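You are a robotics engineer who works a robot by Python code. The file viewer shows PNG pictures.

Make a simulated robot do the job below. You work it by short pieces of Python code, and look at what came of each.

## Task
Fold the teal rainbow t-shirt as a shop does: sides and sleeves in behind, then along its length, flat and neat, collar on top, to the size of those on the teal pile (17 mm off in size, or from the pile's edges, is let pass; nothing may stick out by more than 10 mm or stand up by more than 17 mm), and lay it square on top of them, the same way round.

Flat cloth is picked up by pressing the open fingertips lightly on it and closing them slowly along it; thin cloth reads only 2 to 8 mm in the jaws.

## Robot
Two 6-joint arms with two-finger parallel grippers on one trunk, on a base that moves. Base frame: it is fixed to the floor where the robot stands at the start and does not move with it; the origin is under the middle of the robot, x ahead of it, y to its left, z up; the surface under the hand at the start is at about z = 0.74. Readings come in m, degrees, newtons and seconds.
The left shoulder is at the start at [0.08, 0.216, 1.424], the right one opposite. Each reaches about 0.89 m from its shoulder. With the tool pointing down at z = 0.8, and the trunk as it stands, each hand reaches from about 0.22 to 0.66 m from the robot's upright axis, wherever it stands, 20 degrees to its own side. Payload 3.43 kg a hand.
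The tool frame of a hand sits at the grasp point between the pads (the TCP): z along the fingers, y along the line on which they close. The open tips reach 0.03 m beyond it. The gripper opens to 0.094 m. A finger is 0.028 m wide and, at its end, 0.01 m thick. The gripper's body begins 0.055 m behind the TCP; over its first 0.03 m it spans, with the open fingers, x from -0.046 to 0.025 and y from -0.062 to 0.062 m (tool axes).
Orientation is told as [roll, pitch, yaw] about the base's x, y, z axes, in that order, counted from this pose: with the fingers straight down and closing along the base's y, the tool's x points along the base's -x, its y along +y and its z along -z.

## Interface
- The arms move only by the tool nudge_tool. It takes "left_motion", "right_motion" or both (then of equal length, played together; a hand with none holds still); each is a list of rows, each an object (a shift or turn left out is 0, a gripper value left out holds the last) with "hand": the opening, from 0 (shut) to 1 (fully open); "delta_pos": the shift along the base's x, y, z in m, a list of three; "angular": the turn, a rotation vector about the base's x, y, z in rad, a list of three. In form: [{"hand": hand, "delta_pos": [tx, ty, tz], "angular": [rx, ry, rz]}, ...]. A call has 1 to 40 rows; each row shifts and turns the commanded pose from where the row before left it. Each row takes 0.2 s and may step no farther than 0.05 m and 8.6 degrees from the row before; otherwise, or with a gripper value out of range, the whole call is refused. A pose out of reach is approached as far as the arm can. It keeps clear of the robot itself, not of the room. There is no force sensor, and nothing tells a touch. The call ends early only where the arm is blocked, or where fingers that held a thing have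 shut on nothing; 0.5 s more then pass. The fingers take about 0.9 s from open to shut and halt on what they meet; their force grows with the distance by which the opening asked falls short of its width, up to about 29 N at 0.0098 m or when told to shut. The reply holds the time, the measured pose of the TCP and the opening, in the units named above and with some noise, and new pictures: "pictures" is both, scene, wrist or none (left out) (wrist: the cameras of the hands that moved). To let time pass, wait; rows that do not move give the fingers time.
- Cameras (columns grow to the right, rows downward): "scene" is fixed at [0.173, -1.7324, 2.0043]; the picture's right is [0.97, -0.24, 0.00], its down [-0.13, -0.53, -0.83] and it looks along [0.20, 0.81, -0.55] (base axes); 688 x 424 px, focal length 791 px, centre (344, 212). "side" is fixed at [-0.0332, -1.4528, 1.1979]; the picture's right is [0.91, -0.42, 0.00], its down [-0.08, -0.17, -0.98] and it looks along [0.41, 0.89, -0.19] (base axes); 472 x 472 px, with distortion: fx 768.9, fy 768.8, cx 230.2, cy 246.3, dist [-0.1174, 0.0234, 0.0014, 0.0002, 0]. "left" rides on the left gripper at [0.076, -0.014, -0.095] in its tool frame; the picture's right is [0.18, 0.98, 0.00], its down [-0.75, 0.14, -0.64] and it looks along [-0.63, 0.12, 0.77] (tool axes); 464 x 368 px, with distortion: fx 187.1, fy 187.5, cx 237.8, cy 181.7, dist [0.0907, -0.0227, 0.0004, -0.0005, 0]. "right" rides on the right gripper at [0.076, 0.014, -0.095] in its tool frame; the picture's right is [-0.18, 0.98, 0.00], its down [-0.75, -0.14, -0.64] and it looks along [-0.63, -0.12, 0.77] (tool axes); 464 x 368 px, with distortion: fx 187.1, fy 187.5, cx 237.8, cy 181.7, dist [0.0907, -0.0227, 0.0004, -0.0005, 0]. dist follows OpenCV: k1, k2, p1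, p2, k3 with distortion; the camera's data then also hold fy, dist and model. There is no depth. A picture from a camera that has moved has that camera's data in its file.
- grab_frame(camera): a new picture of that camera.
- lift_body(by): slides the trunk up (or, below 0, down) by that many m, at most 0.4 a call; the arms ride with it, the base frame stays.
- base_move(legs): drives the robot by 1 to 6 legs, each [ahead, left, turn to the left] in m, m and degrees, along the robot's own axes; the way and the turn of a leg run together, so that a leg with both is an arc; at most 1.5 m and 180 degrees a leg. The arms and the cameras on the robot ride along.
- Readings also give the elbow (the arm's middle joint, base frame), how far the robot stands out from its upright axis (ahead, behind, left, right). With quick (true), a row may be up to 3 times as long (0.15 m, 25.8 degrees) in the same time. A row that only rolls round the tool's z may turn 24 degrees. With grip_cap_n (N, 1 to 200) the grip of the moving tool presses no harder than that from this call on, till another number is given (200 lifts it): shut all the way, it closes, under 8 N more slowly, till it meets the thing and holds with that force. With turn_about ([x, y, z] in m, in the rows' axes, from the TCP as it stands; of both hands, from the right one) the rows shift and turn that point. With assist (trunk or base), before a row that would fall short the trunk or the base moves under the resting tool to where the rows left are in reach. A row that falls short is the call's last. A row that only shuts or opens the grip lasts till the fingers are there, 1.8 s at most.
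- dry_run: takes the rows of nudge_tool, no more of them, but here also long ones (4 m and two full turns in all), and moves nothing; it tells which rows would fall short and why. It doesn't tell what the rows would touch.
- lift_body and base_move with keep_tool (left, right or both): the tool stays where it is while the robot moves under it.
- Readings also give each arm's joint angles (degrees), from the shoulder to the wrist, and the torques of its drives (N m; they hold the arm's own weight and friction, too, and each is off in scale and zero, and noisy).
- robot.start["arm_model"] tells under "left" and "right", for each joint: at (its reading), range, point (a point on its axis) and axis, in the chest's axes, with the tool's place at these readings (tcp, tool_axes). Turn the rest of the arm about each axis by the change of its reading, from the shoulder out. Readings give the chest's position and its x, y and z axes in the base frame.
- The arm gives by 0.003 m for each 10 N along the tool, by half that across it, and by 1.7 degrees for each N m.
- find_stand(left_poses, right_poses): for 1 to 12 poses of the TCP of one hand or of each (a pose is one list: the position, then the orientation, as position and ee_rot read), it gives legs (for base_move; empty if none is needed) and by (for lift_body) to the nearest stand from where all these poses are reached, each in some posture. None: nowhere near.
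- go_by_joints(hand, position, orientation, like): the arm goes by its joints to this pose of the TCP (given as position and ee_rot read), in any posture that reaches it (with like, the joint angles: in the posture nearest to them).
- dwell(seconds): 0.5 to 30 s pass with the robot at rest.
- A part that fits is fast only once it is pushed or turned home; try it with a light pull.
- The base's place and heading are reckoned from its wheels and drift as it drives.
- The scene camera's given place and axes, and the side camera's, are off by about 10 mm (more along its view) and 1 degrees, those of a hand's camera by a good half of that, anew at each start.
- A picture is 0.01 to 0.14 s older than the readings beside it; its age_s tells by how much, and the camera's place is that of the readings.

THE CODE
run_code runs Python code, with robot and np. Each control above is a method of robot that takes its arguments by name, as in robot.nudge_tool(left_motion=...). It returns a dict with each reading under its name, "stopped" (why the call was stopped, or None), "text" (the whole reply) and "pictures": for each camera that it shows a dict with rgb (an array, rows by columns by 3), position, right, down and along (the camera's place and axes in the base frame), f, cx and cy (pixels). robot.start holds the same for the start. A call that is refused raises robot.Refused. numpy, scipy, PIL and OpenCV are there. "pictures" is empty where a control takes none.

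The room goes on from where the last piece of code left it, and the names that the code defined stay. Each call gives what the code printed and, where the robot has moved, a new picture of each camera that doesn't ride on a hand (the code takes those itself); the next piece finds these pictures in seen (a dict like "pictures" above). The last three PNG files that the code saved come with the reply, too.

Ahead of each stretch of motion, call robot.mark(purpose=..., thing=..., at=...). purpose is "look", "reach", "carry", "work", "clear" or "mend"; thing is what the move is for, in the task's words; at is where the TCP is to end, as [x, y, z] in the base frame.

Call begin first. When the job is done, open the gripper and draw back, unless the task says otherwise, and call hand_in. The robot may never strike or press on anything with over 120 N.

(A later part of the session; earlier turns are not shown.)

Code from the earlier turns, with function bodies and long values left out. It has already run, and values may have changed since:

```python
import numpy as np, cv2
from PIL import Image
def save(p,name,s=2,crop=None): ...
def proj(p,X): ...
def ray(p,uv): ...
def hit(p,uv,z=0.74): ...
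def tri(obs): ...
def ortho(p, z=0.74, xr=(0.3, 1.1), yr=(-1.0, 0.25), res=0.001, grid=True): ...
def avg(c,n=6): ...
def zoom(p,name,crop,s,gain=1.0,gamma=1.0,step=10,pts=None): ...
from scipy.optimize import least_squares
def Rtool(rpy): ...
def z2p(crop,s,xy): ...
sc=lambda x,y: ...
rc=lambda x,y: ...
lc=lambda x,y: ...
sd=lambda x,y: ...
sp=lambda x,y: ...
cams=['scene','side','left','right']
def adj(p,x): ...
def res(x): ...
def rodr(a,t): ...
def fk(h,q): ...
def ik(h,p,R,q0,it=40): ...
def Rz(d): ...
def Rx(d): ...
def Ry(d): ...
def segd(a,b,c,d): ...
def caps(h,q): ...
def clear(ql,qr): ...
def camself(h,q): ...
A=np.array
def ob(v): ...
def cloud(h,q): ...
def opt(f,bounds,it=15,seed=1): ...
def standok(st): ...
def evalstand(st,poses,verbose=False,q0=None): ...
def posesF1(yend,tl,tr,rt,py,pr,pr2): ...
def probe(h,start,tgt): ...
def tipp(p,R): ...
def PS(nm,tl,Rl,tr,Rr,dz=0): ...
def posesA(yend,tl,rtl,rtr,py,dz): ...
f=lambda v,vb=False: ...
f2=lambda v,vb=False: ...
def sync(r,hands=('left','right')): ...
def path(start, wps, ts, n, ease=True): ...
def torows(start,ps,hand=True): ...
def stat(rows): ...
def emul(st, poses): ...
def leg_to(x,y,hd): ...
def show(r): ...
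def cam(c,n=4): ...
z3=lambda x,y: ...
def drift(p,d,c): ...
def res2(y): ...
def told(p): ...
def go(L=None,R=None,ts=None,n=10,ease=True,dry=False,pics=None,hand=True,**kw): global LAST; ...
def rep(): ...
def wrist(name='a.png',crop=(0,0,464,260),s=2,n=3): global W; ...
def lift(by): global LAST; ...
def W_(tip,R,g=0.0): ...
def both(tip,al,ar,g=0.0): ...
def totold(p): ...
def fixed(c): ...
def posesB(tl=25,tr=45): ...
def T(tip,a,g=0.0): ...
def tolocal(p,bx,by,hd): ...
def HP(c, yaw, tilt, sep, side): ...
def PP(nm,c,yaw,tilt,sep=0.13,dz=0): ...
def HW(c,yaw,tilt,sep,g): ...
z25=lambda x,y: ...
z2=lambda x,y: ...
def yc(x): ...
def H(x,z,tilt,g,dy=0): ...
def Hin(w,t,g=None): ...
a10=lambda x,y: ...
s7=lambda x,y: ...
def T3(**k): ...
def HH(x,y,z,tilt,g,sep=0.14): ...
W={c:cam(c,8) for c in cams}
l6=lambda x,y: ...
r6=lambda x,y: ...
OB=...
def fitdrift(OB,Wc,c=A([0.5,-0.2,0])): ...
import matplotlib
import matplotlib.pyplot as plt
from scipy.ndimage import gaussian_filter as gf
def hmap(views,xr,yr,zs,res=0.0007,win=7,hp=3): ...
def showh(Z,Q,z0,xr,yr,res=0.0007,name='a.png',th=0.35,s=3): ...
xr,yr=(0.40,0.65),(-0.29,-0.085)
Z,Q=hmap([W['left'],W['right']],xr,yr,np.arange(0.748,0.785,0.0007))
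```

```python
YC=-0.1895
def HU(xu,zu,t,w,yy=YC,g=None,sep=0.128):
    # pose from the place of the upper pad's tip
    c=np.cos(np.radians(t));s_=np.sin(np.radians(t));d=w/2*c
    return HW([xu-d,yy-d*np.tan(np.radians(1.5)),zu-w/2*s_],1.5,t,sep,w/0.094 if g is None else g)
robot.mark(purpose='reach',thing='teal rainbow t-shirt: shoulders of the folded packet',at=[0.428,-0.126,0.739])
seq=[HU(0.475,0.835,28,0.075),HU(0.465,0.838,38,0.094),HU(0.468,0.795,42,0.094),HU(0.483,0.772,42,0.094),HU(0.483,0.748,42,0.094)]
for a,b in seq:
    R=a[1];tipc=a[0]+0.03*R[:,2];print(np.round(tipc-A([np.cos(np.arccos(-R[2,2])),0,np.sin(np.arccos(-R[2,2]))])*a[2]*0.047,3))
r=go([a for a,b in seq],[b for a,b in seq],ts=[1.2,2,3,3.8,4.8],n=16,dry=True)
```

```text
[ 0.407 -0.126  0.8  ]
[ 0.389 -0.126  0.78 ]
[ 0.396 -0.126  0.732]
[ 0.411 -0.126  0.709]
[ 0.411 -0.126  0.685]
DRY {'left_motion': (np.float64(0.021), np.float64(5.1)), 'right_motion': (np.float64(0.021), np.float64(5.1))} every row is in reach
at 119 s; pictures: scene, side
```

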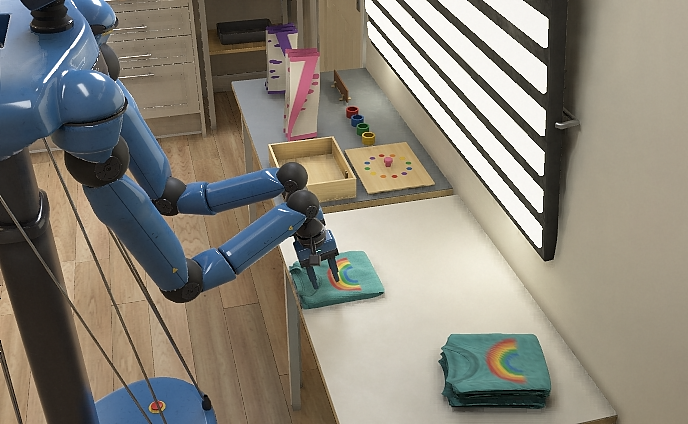

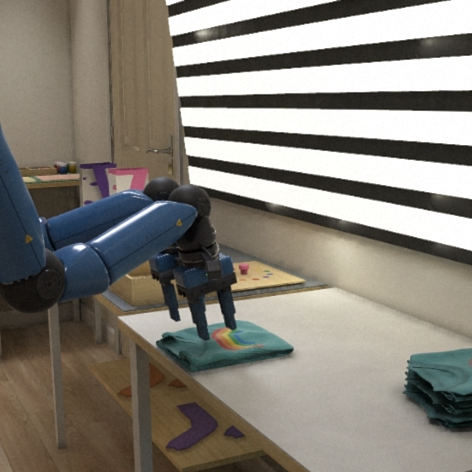

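```python
r=go([a for a,b in seq],[b for a,b in seq],ts=[1.2,2,3,3.8,4.8],n=17)
if r:
    wrist('b.png',n=3);zoom(cam('side',3),'c.png',(100,280,320,410),6,step=20)
```

```text
t 122.7 stopped None {'left_motion': (np.float64(0.019), np.float64(4.7)), 'right_motion': (np.float64(0.019), np.float64(4.7))} {}
  left [ 0.4264 -0.1274  0.7418] err mm [ 0.1 -0.4  3. ] deg [-0.2  0.2  0.1] w 0.0939 q [-30.3, -6.8, 0.0, 96.3, -24.0, -54.1, -52.3] tau [-0.38, 5.39, 1.06, 6.92, -0.24, 0.29, 0.17]
  right [ 0.4291 -0.2549  0.7398] err mm [-0.6  0.   1. ] deg [-0.4 -0.2 -0.1] w 0.0936 q [-29.1, -7.8, 0.0, 96.8, -24.8, -53.7, -51.8] tau [-0.44, 4.23, 1.33, 5.32, -0.33, 0.59, -0.28]
  chest [-0.0568, -0.2024, 1.2982]
at 123 s; pictures: scene, side, b.png, c.png
```

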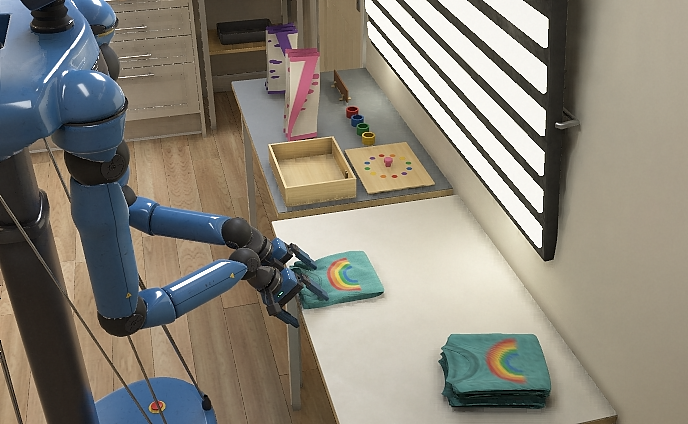

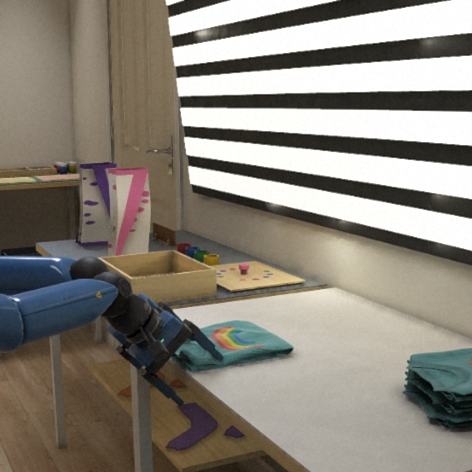

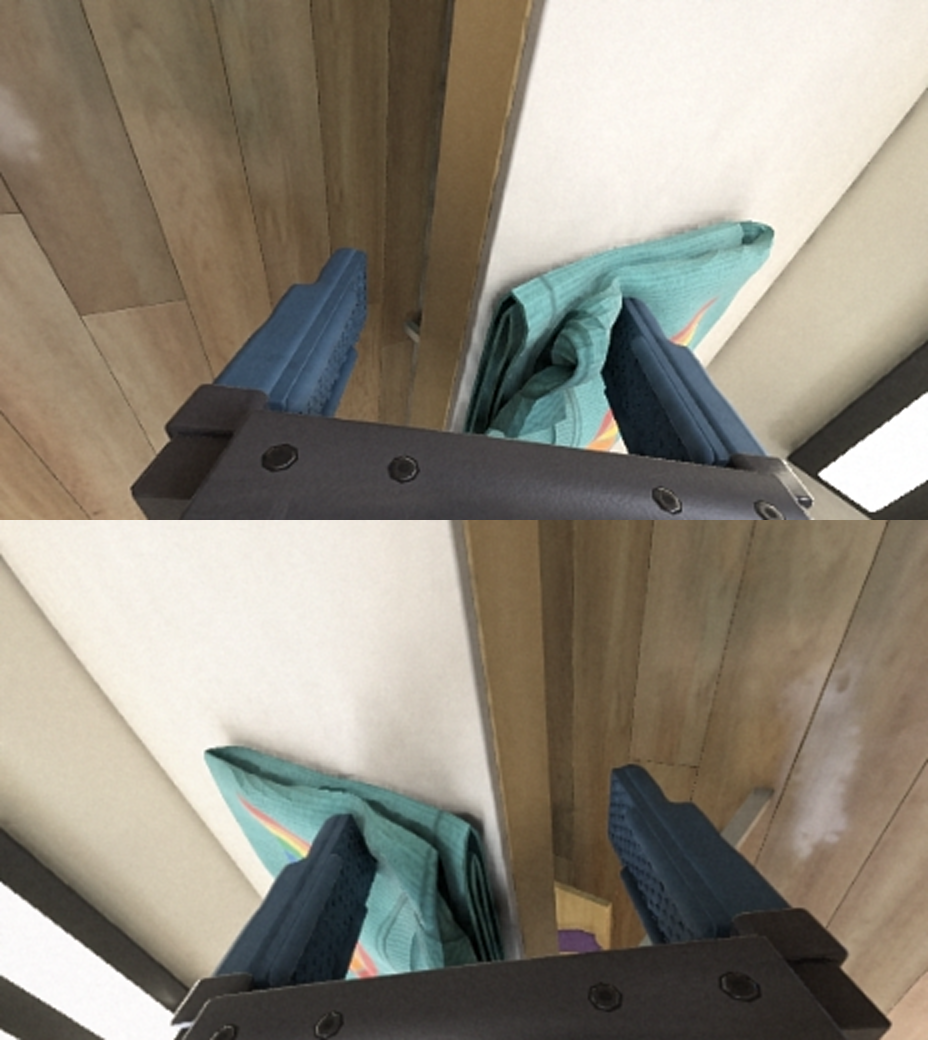

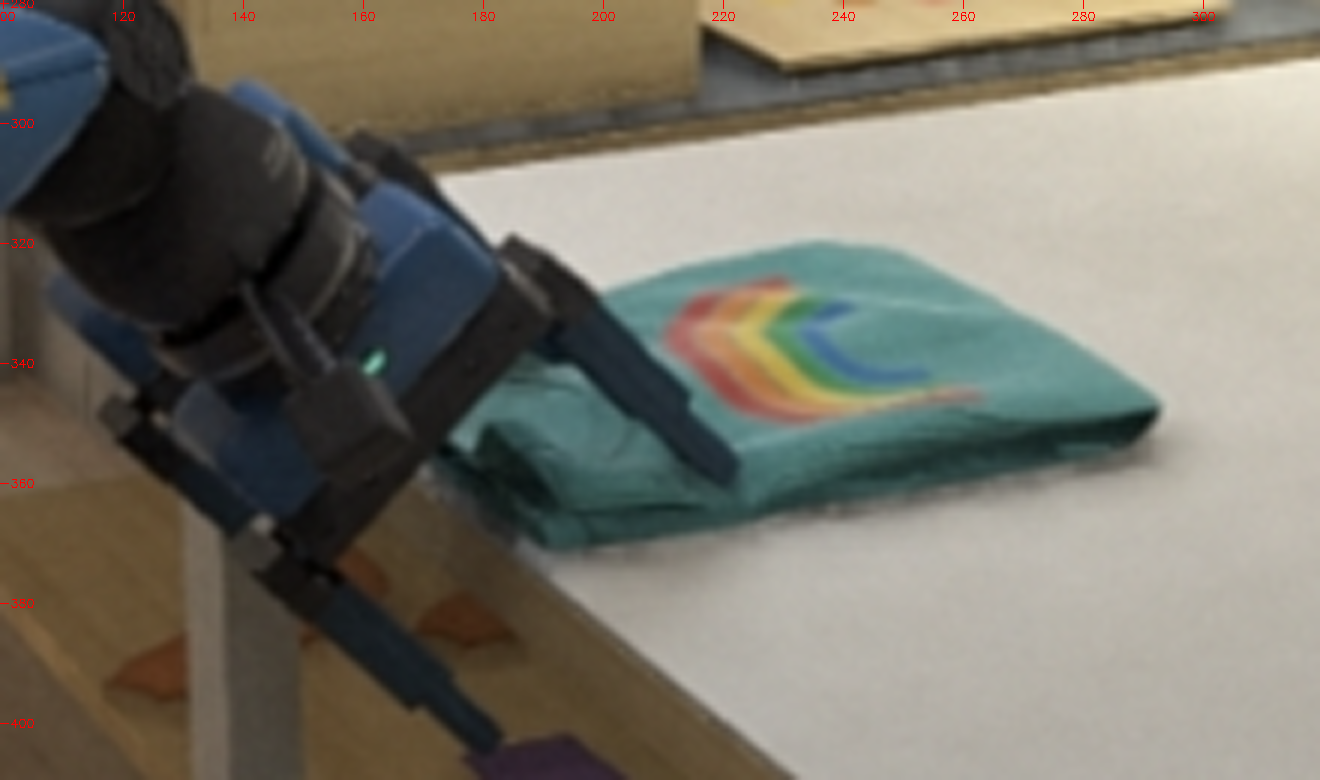

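```python
robot.mark(purpose='work',thing='teal rainbow t-shirt: slide the packet over the table edge',at=[0.378,-0.127,0.726])
def sidecmp(p0,p1,crop=(170,310,310,385),name='c.png'):
    ims=[cv2.resize(p['rgb'][crop[1]:crop[3],crop[0]:crop[2]],None,fx=7,fy=7,interpolation=cv2.INTER_CUBIC) for p in(p0,p1)]
    im=np.vstack(ims);im=np.clip(255*(im/255)**0.75,0,255).astype(np.uint8)
    for u in range(crop[0],crop[2],10): cv2.line(im,((u-crop[0])*7,0),((u-crop[0])*7,im.shape[0]),(255,0,0),1)
    Image.fromarray(im).save(name)
s0=cam('side',4)
a,b=HU(0.468,0.748,46,0.094)
r=go([a],[b],n=5)
s1=cam('side',4);sidecmp(s0,s1);wrist('b.png')
```

```text
t 124.2 stopped None {'left_motion': (np.float64(0.004), np.float64(1.0)), 'right_motion': (np.float64(0.004), np.float64(1.0))} {}
  left [ 0.412  -0.1268  0.7372] err mm [-0.1  0.1  2.2] deg [-0.1  0.1 -0.1] w 0.0941 q [-32.5, -9.9, 0.0, 96.6, -29.7, -49.6, -46.2] tau [-0.59, 4.29, 0.62, 6.85, -0.13, 0.03, 0.06]
  right [ 0.4147 -0.2553  0.7355] err mm [-0.8 -0.4  0.5] deg [-0.3 -0.4 -0.2] w 0.0939 q [-31.6, -10.8, 0.0, 96.9, -31.2, -49.2, -45.0] tau [-0.88, 3.22, 1.47, 4.89, -0.19, 0.2, -0.32]
  chest [-0.0567, -0.2023, 1.2981]
at 124 s; pictures: scene, side, c.png, b.png
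```

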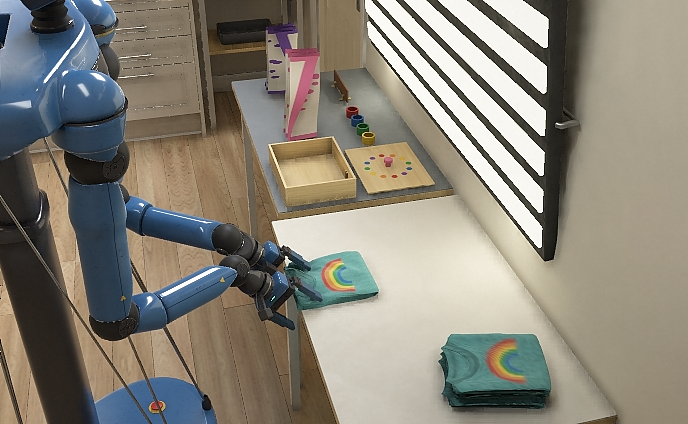

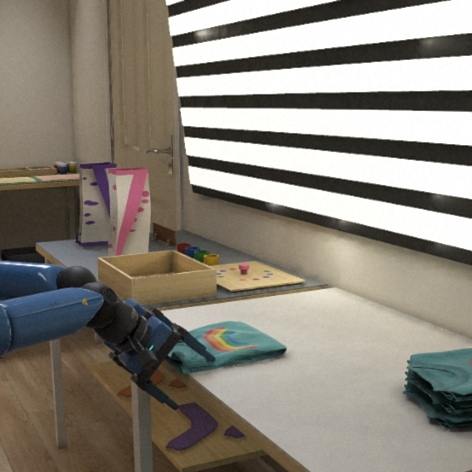

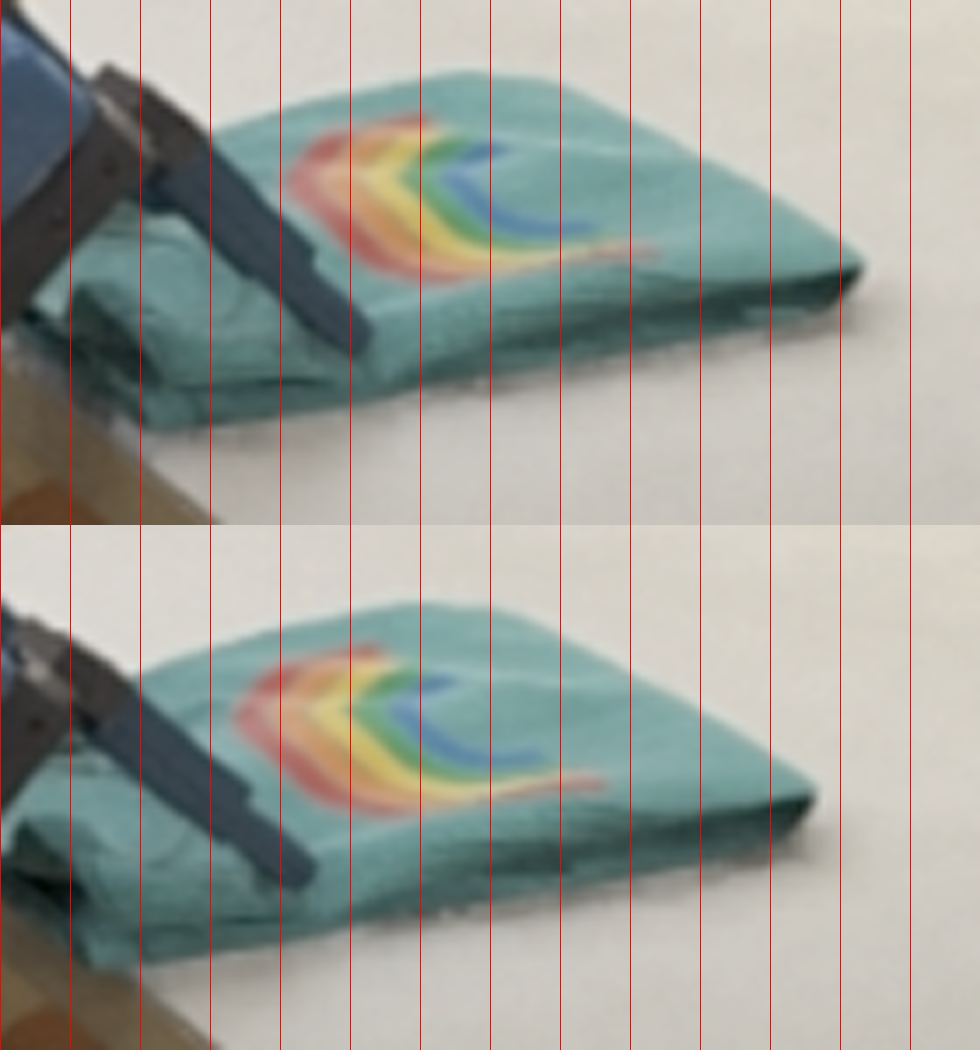

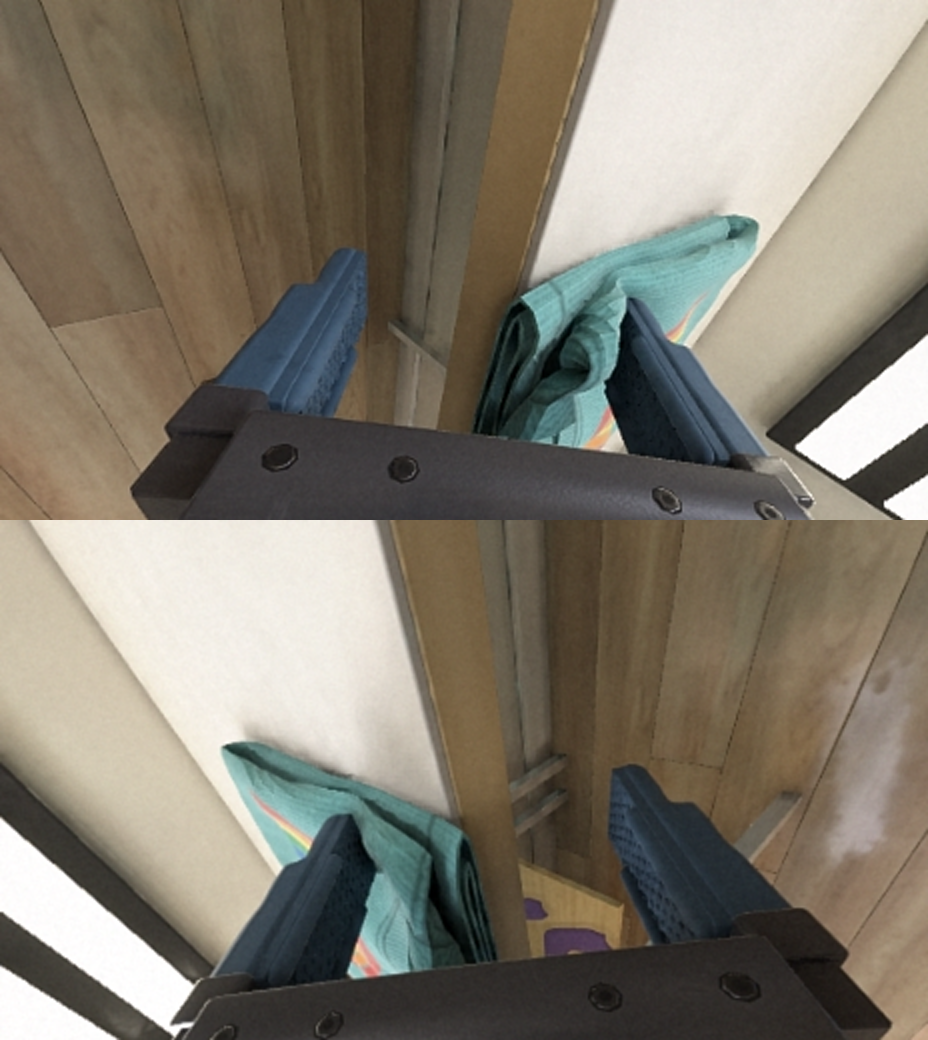

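```python
seq=[HU(0.447,0.748,54,0.094),HU(0.4255,0.748,62,0.094)]
r=go([a for a,b in seq],[b for a,b in seq],n=9)
s2=cam('side',4);sidecmp(s1,s2,(140,310,290,390));wrist('b.png',n=4)
print('edge',[np.round(hit(W['left'],(u,v),0.74),4) for u,v in[(300,30)]])
```

```text
t 126.6 stopped None {'left_motion': (np.float64(0.006), np.float64(2.3)), 'right_motion': (np.float64(0.006), np.float64(2.3))} {}
  left [ 0.3747 -0.1268  0.7232] err mm [-0.6 -0.   2.6] deg [-0.   0.2 -0.1] w 0.0941 q [-41.6, -16.1, 0.0, 90.8, -64.1, -39.8, -10.0] tau [-0.77, 2.98, 1.03, 7.37, -0.41, -0.13, 0.02]
  right [ 0.3777 -0.2554  0.7213] err mm [-0.9 -0.7  0.7] deg [-0.2 -0.3  0.1] w 0.0939 q [-41.1, -16.7, 0.0, 90.5, -66.0, -40.2, -7.9] tau [-0.41, 2.3, 0.96, 4.81, -0.44, 0.1, -0.31]
  chest [-0.0565, -0.2024, 1.2981]
edge [array([ 0.3273, -0.0534,  0.74  ])]
at 128 s; pictures: scene, side, c.png, b.png
```

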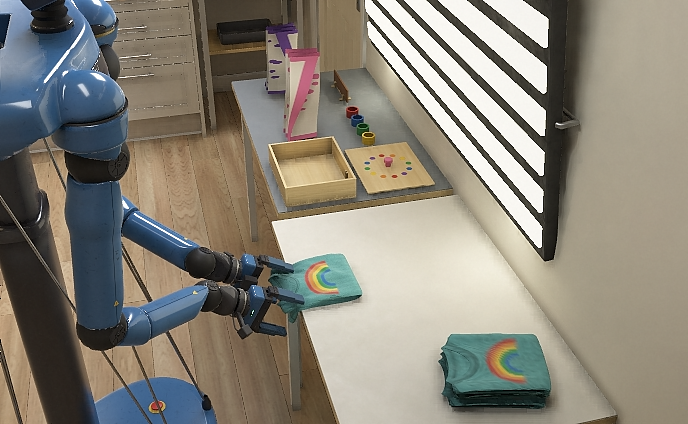

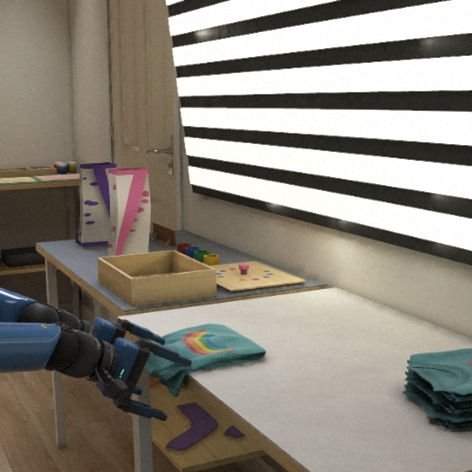

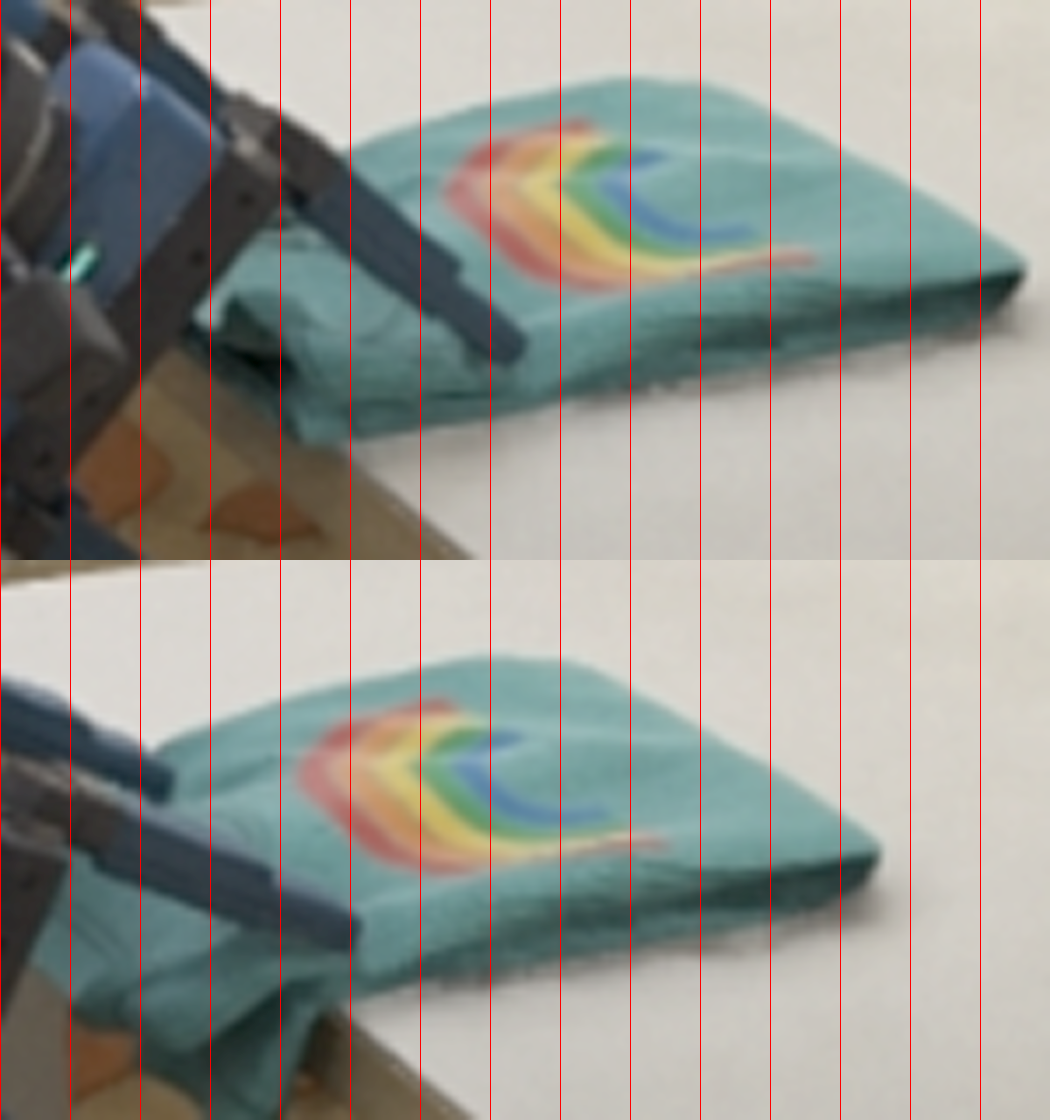

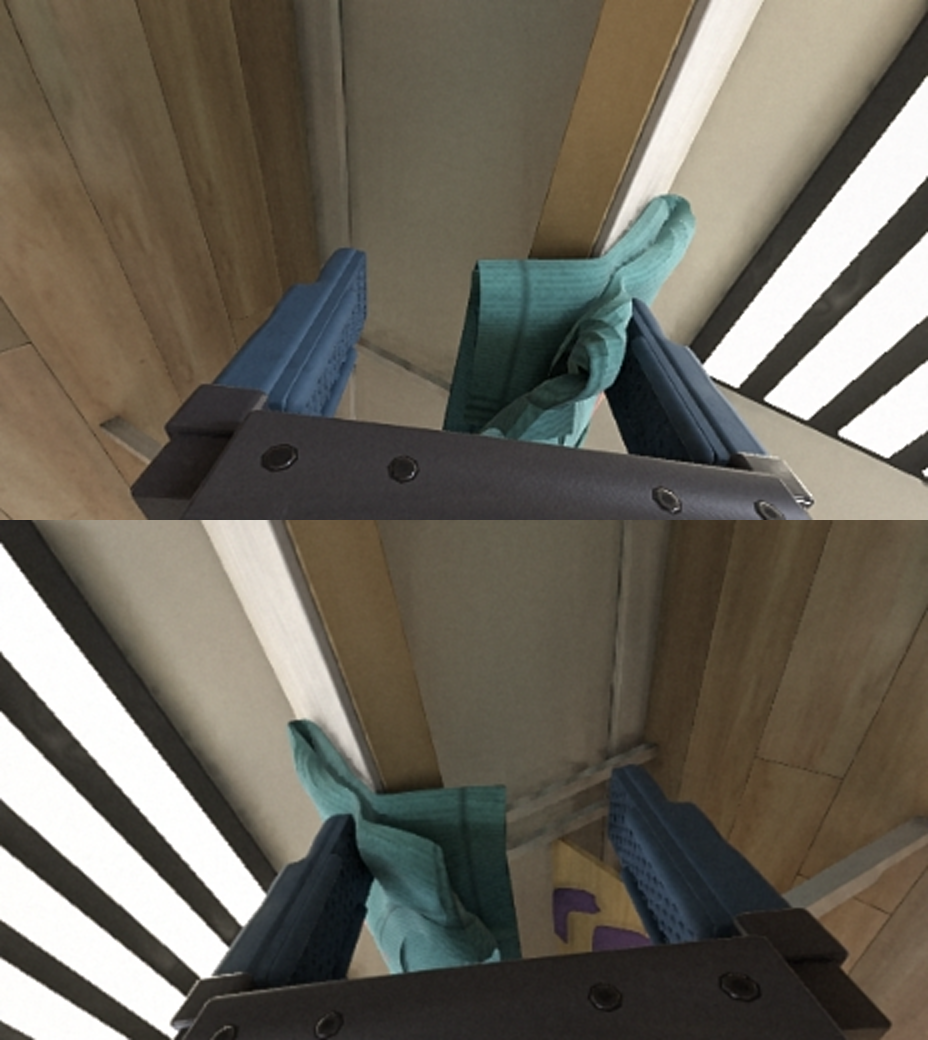

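```python
def hity(p,uv,y):
    d=ray(p,uv);return np.round(p['position']+d*(y-p['position'][1])/d[1],4)
def hitx(p,uv,x):
    d=ray(p,uv);return np.round(p['position']+d*(x-p['position'][0])/d[0],4)
Lc,Rc=W['left'],W['right']
print(Lc['position'],Rc['position'])
print('hem L',hity(Lc,z2(477,262),-0.101),'kink',hity(Lc,z2(600,260),-0.101))
print('hem R',hity(Rc,z2(505,266),-0.277),'kink',hity(Rc,z2(378,272),-0.277))
for x in(0.412,0.416,0.42):
    print(x,'L top',hitx(Lc,z2(641,130),x),'bottom',hitx(Lc,z2(566,130),x),'R top',hitx(Rc,z2(337,140),x),'bottom',hitx(Rc,z2(409,140),x))
zoom(Lc,'a.png',(200,80,360,230),7,gamma=0.7);zoom(Rc,'b.png',(130,80,290,230),7,gamma=0.7)
```

```text
[ 0.27851598 -0.05495596  0.75226128] [ 0.29074693 -0.33356204  0.75471648]
hem L [ 0.3787 -0.101   0.7092] kink [ 0.4184 -0.101   0.7389]
hem R [ 0.3875 -0.277   0.7045] kink [ 0.4161 -0.277   0.7386]
0.412 L top [ 0.412  -0.0625  0.7356] bottom [ 0.412  -0.0669  0.7149] R top [ 0.412  -0.316   0.7366] bottom [ 0.412  -0.3116  0.7174]
0.416 L top [ 0.416  -0.0627  0.7351] bottom [ 0.416  -0.0673  0.7137] R top [ 0.416  -0.3154  0.736 ] bottom [ 0.416  -0.3109  0.7161]
0.42 L top [ 0.42   -0.0629  0.7346] bottom [ 0.42   -0.0677  0.7126] R top [ 0.42   -0.3148  0.7354] bottom [ 0.42   -0.3101  0.7149]
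at 128 s; pictures: a.png, b.png
```

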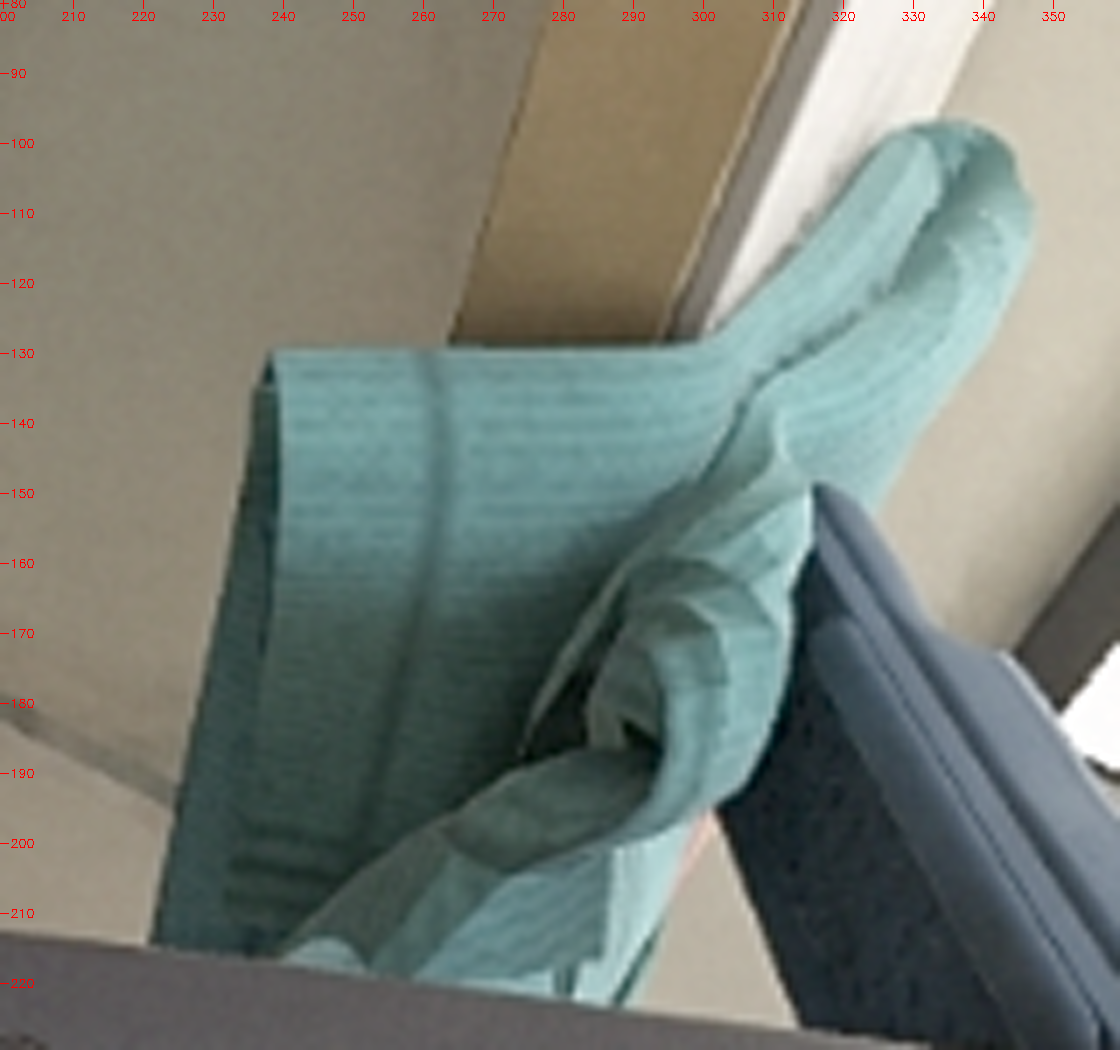

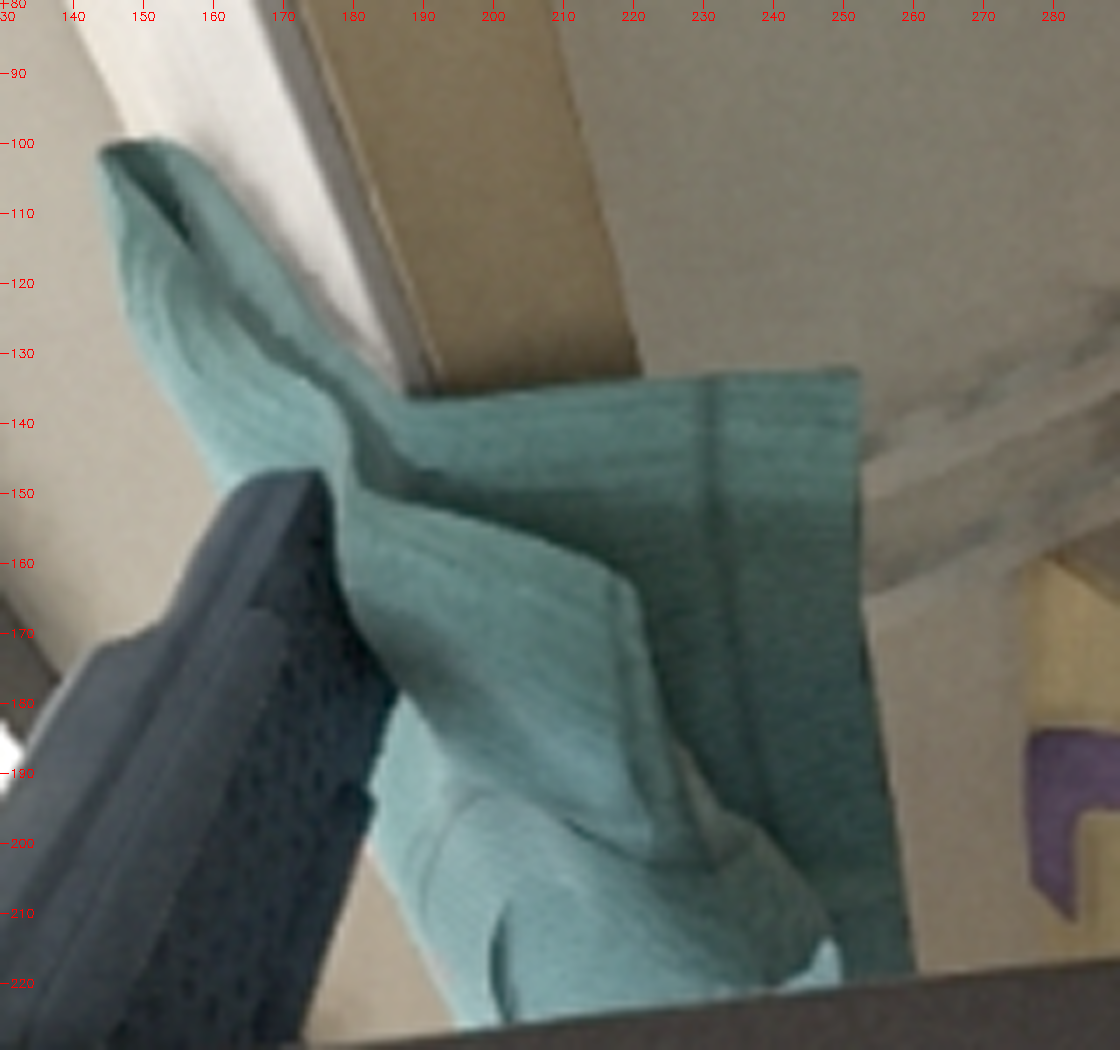

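```python
robot.mark(purpose='reach',thing='teal rainbow t-shirt: grip all layers at the collar end',at=[0.387,-0.127,0.756])
def low(w_):
    R=w_[1];z=R[:,2];t=np.arccos(-z[2]);return np.round(w_[0]+0.03*z-A([np.cos(t),0,np.sin(t)])*w_[2]*0.047,4)
seq=[HU(0.425,0.748,80,0.074),HU(0.425,0.7487,96,0.055),HU(0.425,0.7487,94,0.046),HU(0.425,0.748,84,0.042),HU(0.4245,0.748,71,0.0405)]
for a,b in seq: print(low(a),low(b))
r=go([a for a,b in seq],[b for a,b in seq],ts=[3.5,7,9,11.5,14.5],n=17,ease=False)
if r:
    wrist('b.png',(120,70,380,240),3);zoom(cam('side',3),'c.png',(100,300,300,420),6,step=20)
```

```text
[ 0.4105 -0.1257  0.6751] [ 0.4138 -0.2536  0.6751]
[ 0.4291 -0.1254  0.694 ] [ 0.4324 -0.2534  0.694 ]
[ 0.4265 -0.1255  0.7028] [ 0.4299 -0.2534  0.7028]
[ 0.4189 -0.1256  0.7062] [ 0.4223 -0.2535  0.7062]
[ 0.4096 -0.1257  0.7097] [ 0.413  -0.2537  0.7097]
t 131.5 stopped None {'left_motion': (np.float64(0.004), np.float64(5.1)), 'right_motion': (np.float64(0.004), np.float64(5.1))} {}
  left [ 0.3877 -0.1266  0.7408] err mm [-0.2 -0.2  2.2] deg [ 0.  -0.1 -0.2] w 0.0395 q [-41.6, -15.3, 0.0, 87.6, -81.7, -38.7, 5.1] tau [-0.3, 3.07, 1.09, 6.36, -0.4, -0.31, 0.07]
  right [ 0.3899 -0.2547  0.7395] err mm [-1.3 -0.3  0.9] deg [-0.1 -0.2 -0.1] w 0.0408 q [-41.3, -15.9, 0.0, 87.8, -82.0, -39.8, 5.7] tau [-0.18, 1.88, 1.74, 4.96, -0.48, -0.02, -0.36]
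  chest [-0.0566, -0.2024, 1.2981]
at 131 s; pictures: scene, side, b.png, c.png
```

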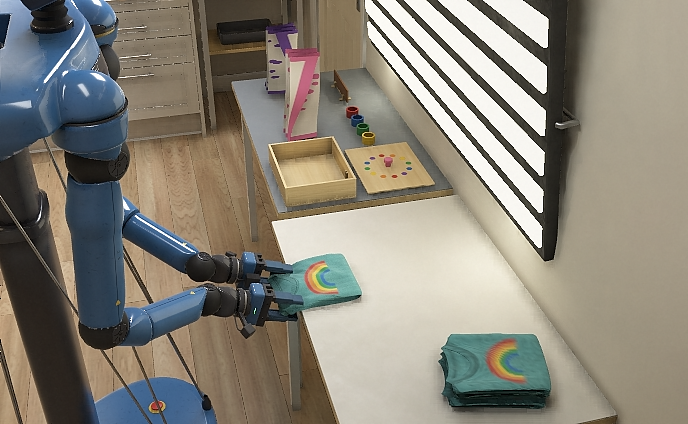

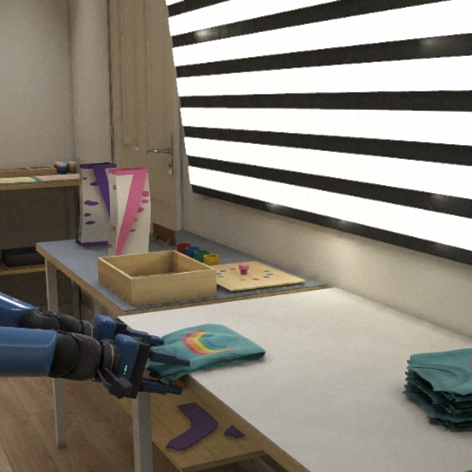

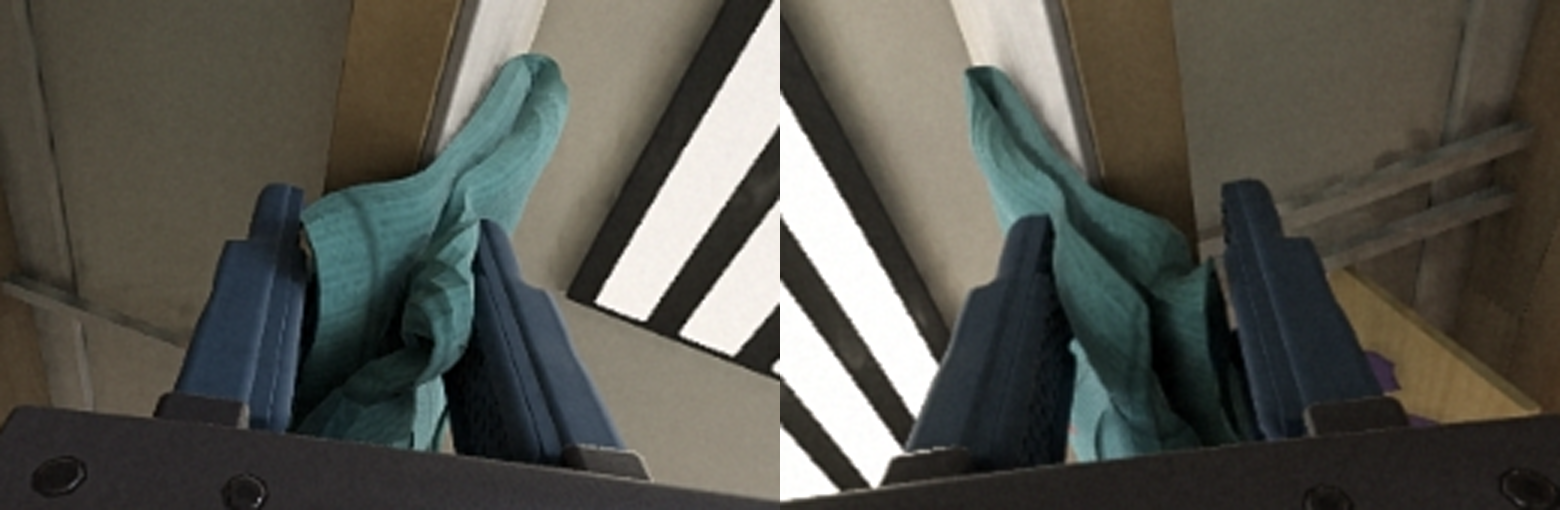

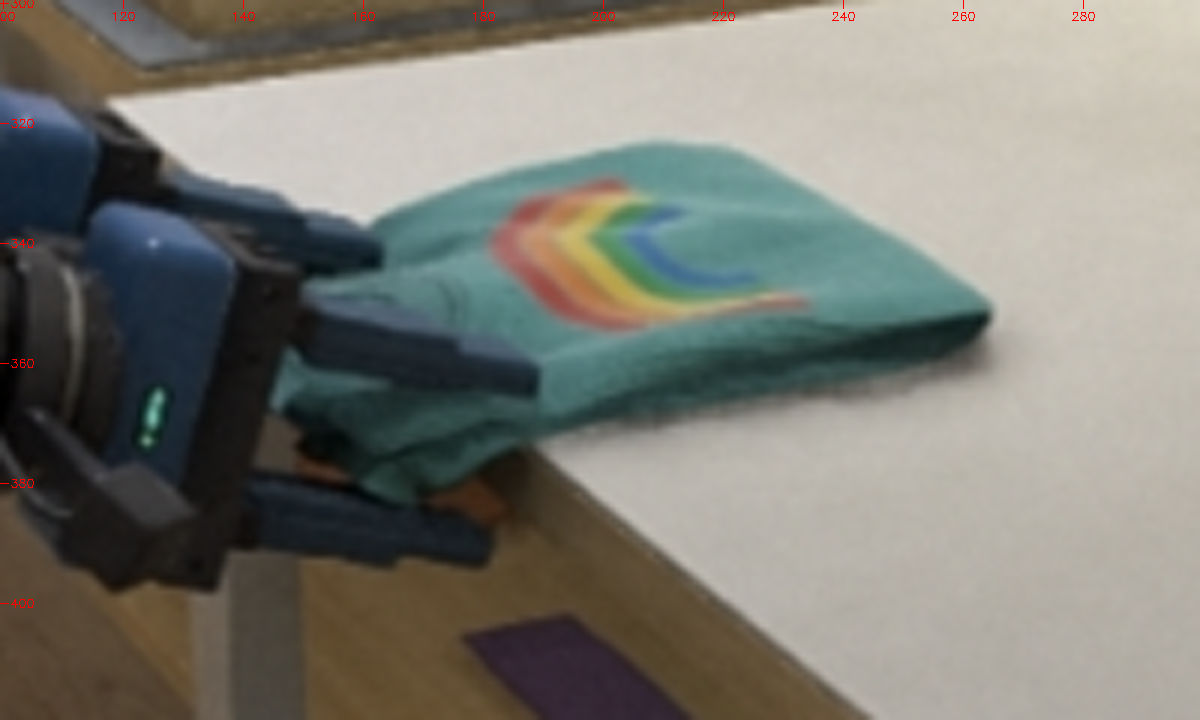

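```python
W={c:cam(c,8) for c in cams}
zoom(W['left'],'a.png',(190,110,310,230),9,gamma=0.6);zoom(W['right'],'b.png',(190,110,310,230),9,gamma=0.6)
zoom(W['side'],'c.png',(135,350,205,400),16,gamma=0.6)
```

```text
at 131 s; pictures: a.png, b.png, c.png
```

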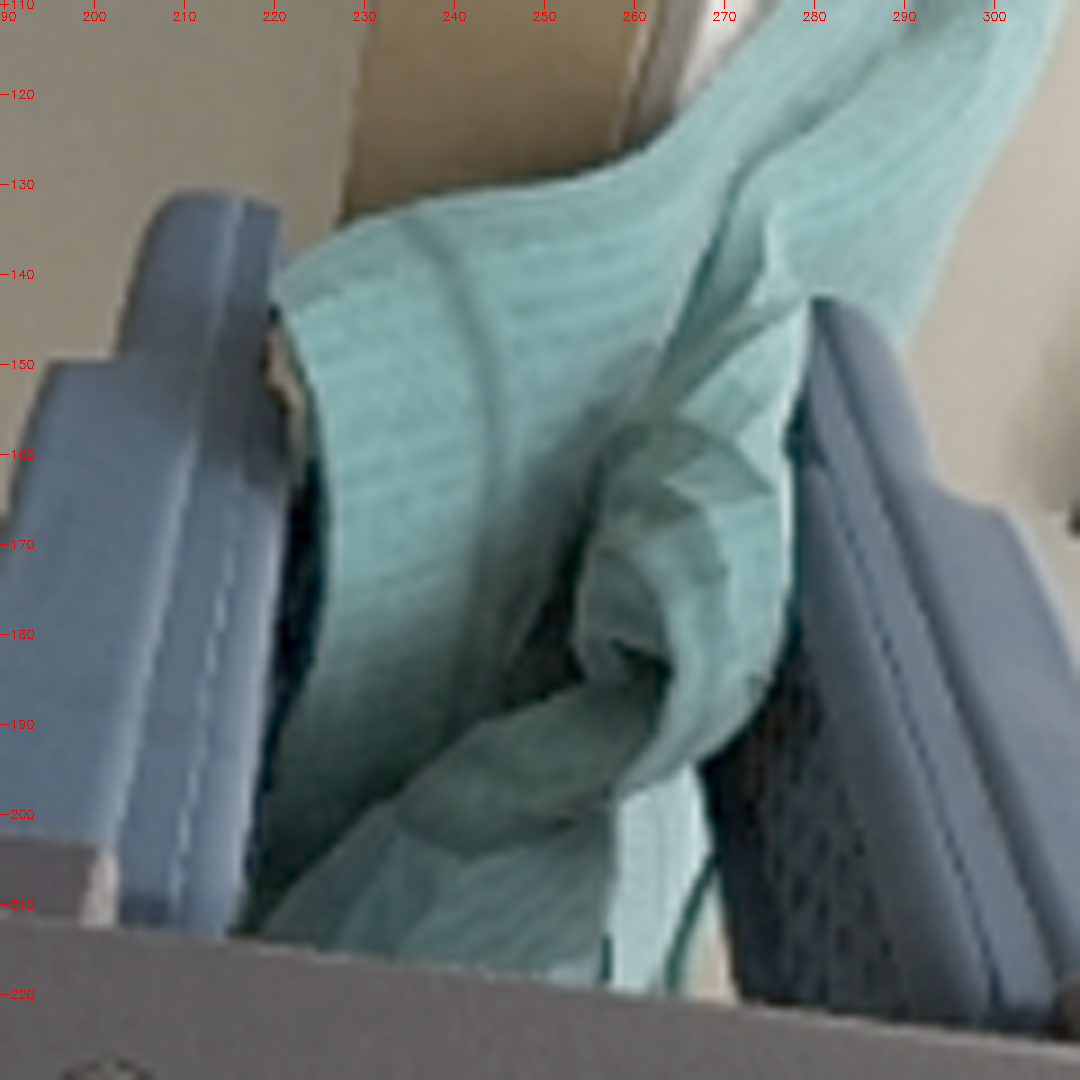

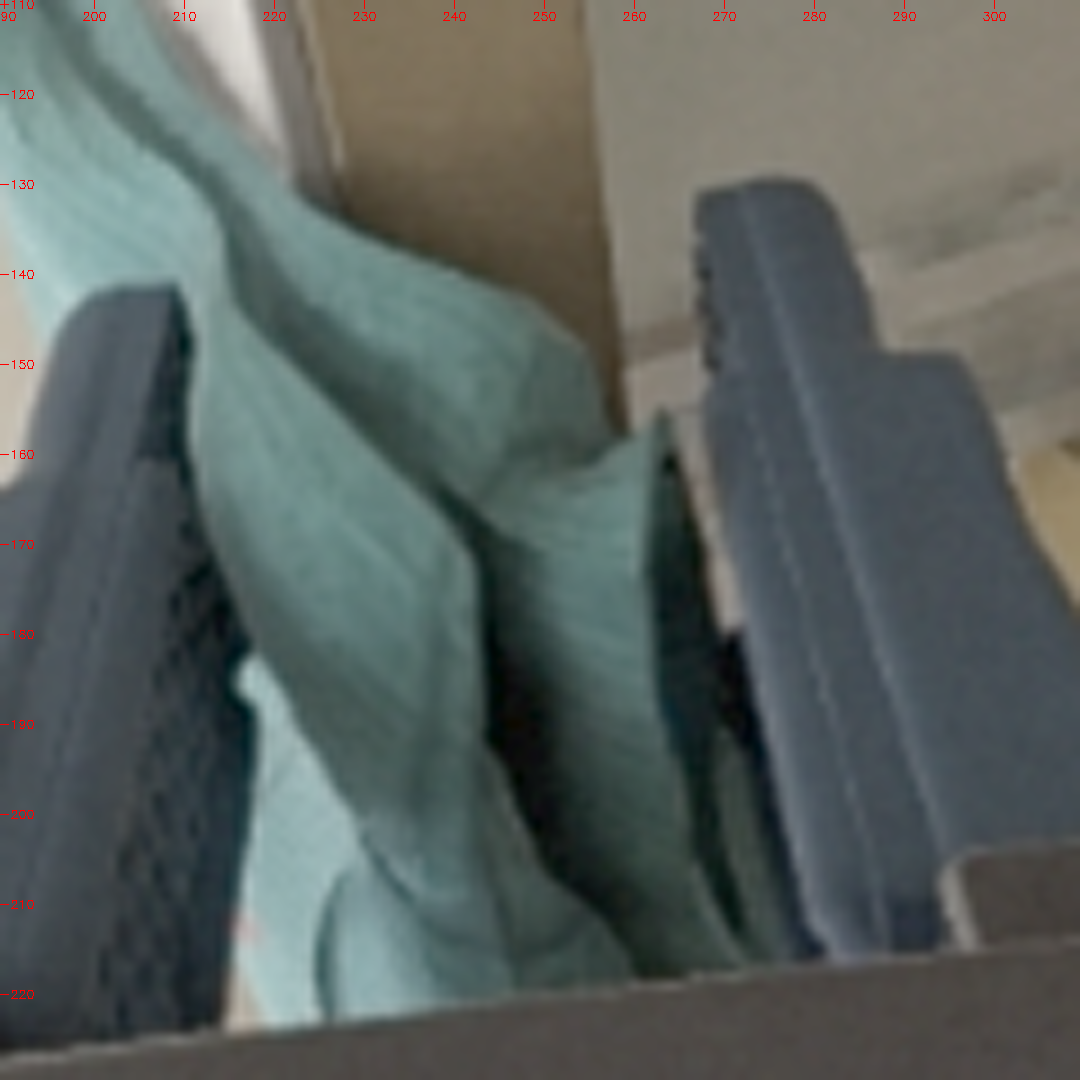

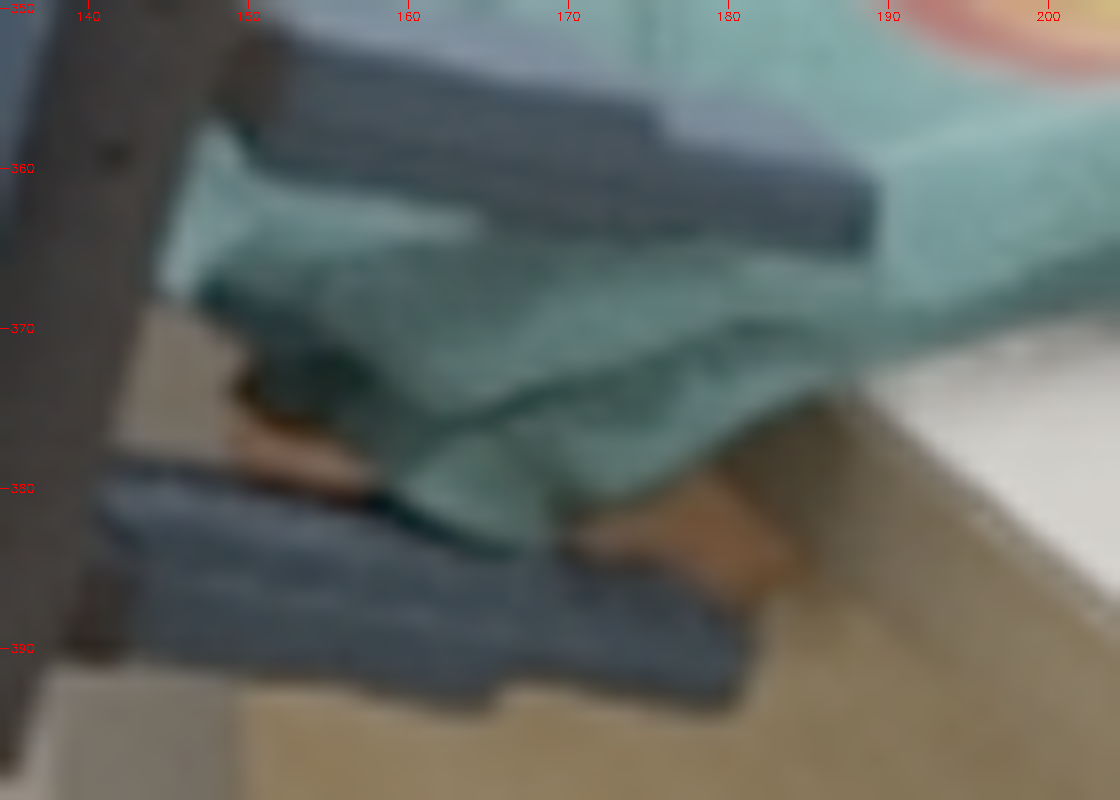

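```python
def HL(xl,zl,t,w,yy=YC,g=None,sep=0.128):
    c=np.cos(np.radians(t));s_=np.sin(np.radians(t))
    return HU(xl+w*c,zl+w*s_,t,w,yy,g,sep)
seq=[HL(0.411,0.709,76,0.050),HL(0.404,0.714,82,0.052),HL(0.399,0.727,86,0.046),HL(0.398,0.739,88,0.038)]
r=go([a for a,b in seq],[b for a,b in seq],ts=[2.5,5,8,11],n=11,ease=False)
if r:
    wrist('b.png',(170,90,330,240),4.8,n=5);zoom(cam('side',5),'c.png',(120,320,280,400),8,step=20,gamma=0.7)
```

```text
t 134.3 stopped None {'left_motion': (np.float64(0.005), np.float64(2.6)), 'right_motion': (np.float64(0.005), np.float64(2.6))} {}
  left [ 0.367  -0.1264  0.7609] err mm [-0.  -0.1  1.9] deg [-0.1  0.4 -0.2] w 0.0372 q [-47.2, -15.8, 0.0, 80.4, -109.6, -50.1, 31.7] tau [0.38, 3.42, 1.11, 7.31, -0.72, -0.74, 0.01]
  right [ 0.3691 -0.2543  0.7591] err mm [-1.3 -0.   0.1] deg [-0.2 -0.2 -0.1] w 0.0377 q [-47.4, -15.9, 0.0, 79.6, -109.7, -52.3, 32.1] tau [-0.72, 2.63, 1.09, 4.6, -0.71, -0.94, -0.35]
  chest [-0.0564, -0.2023, 1.2981]
at 134 s; pictures: scene, side, b.png, c.png
```

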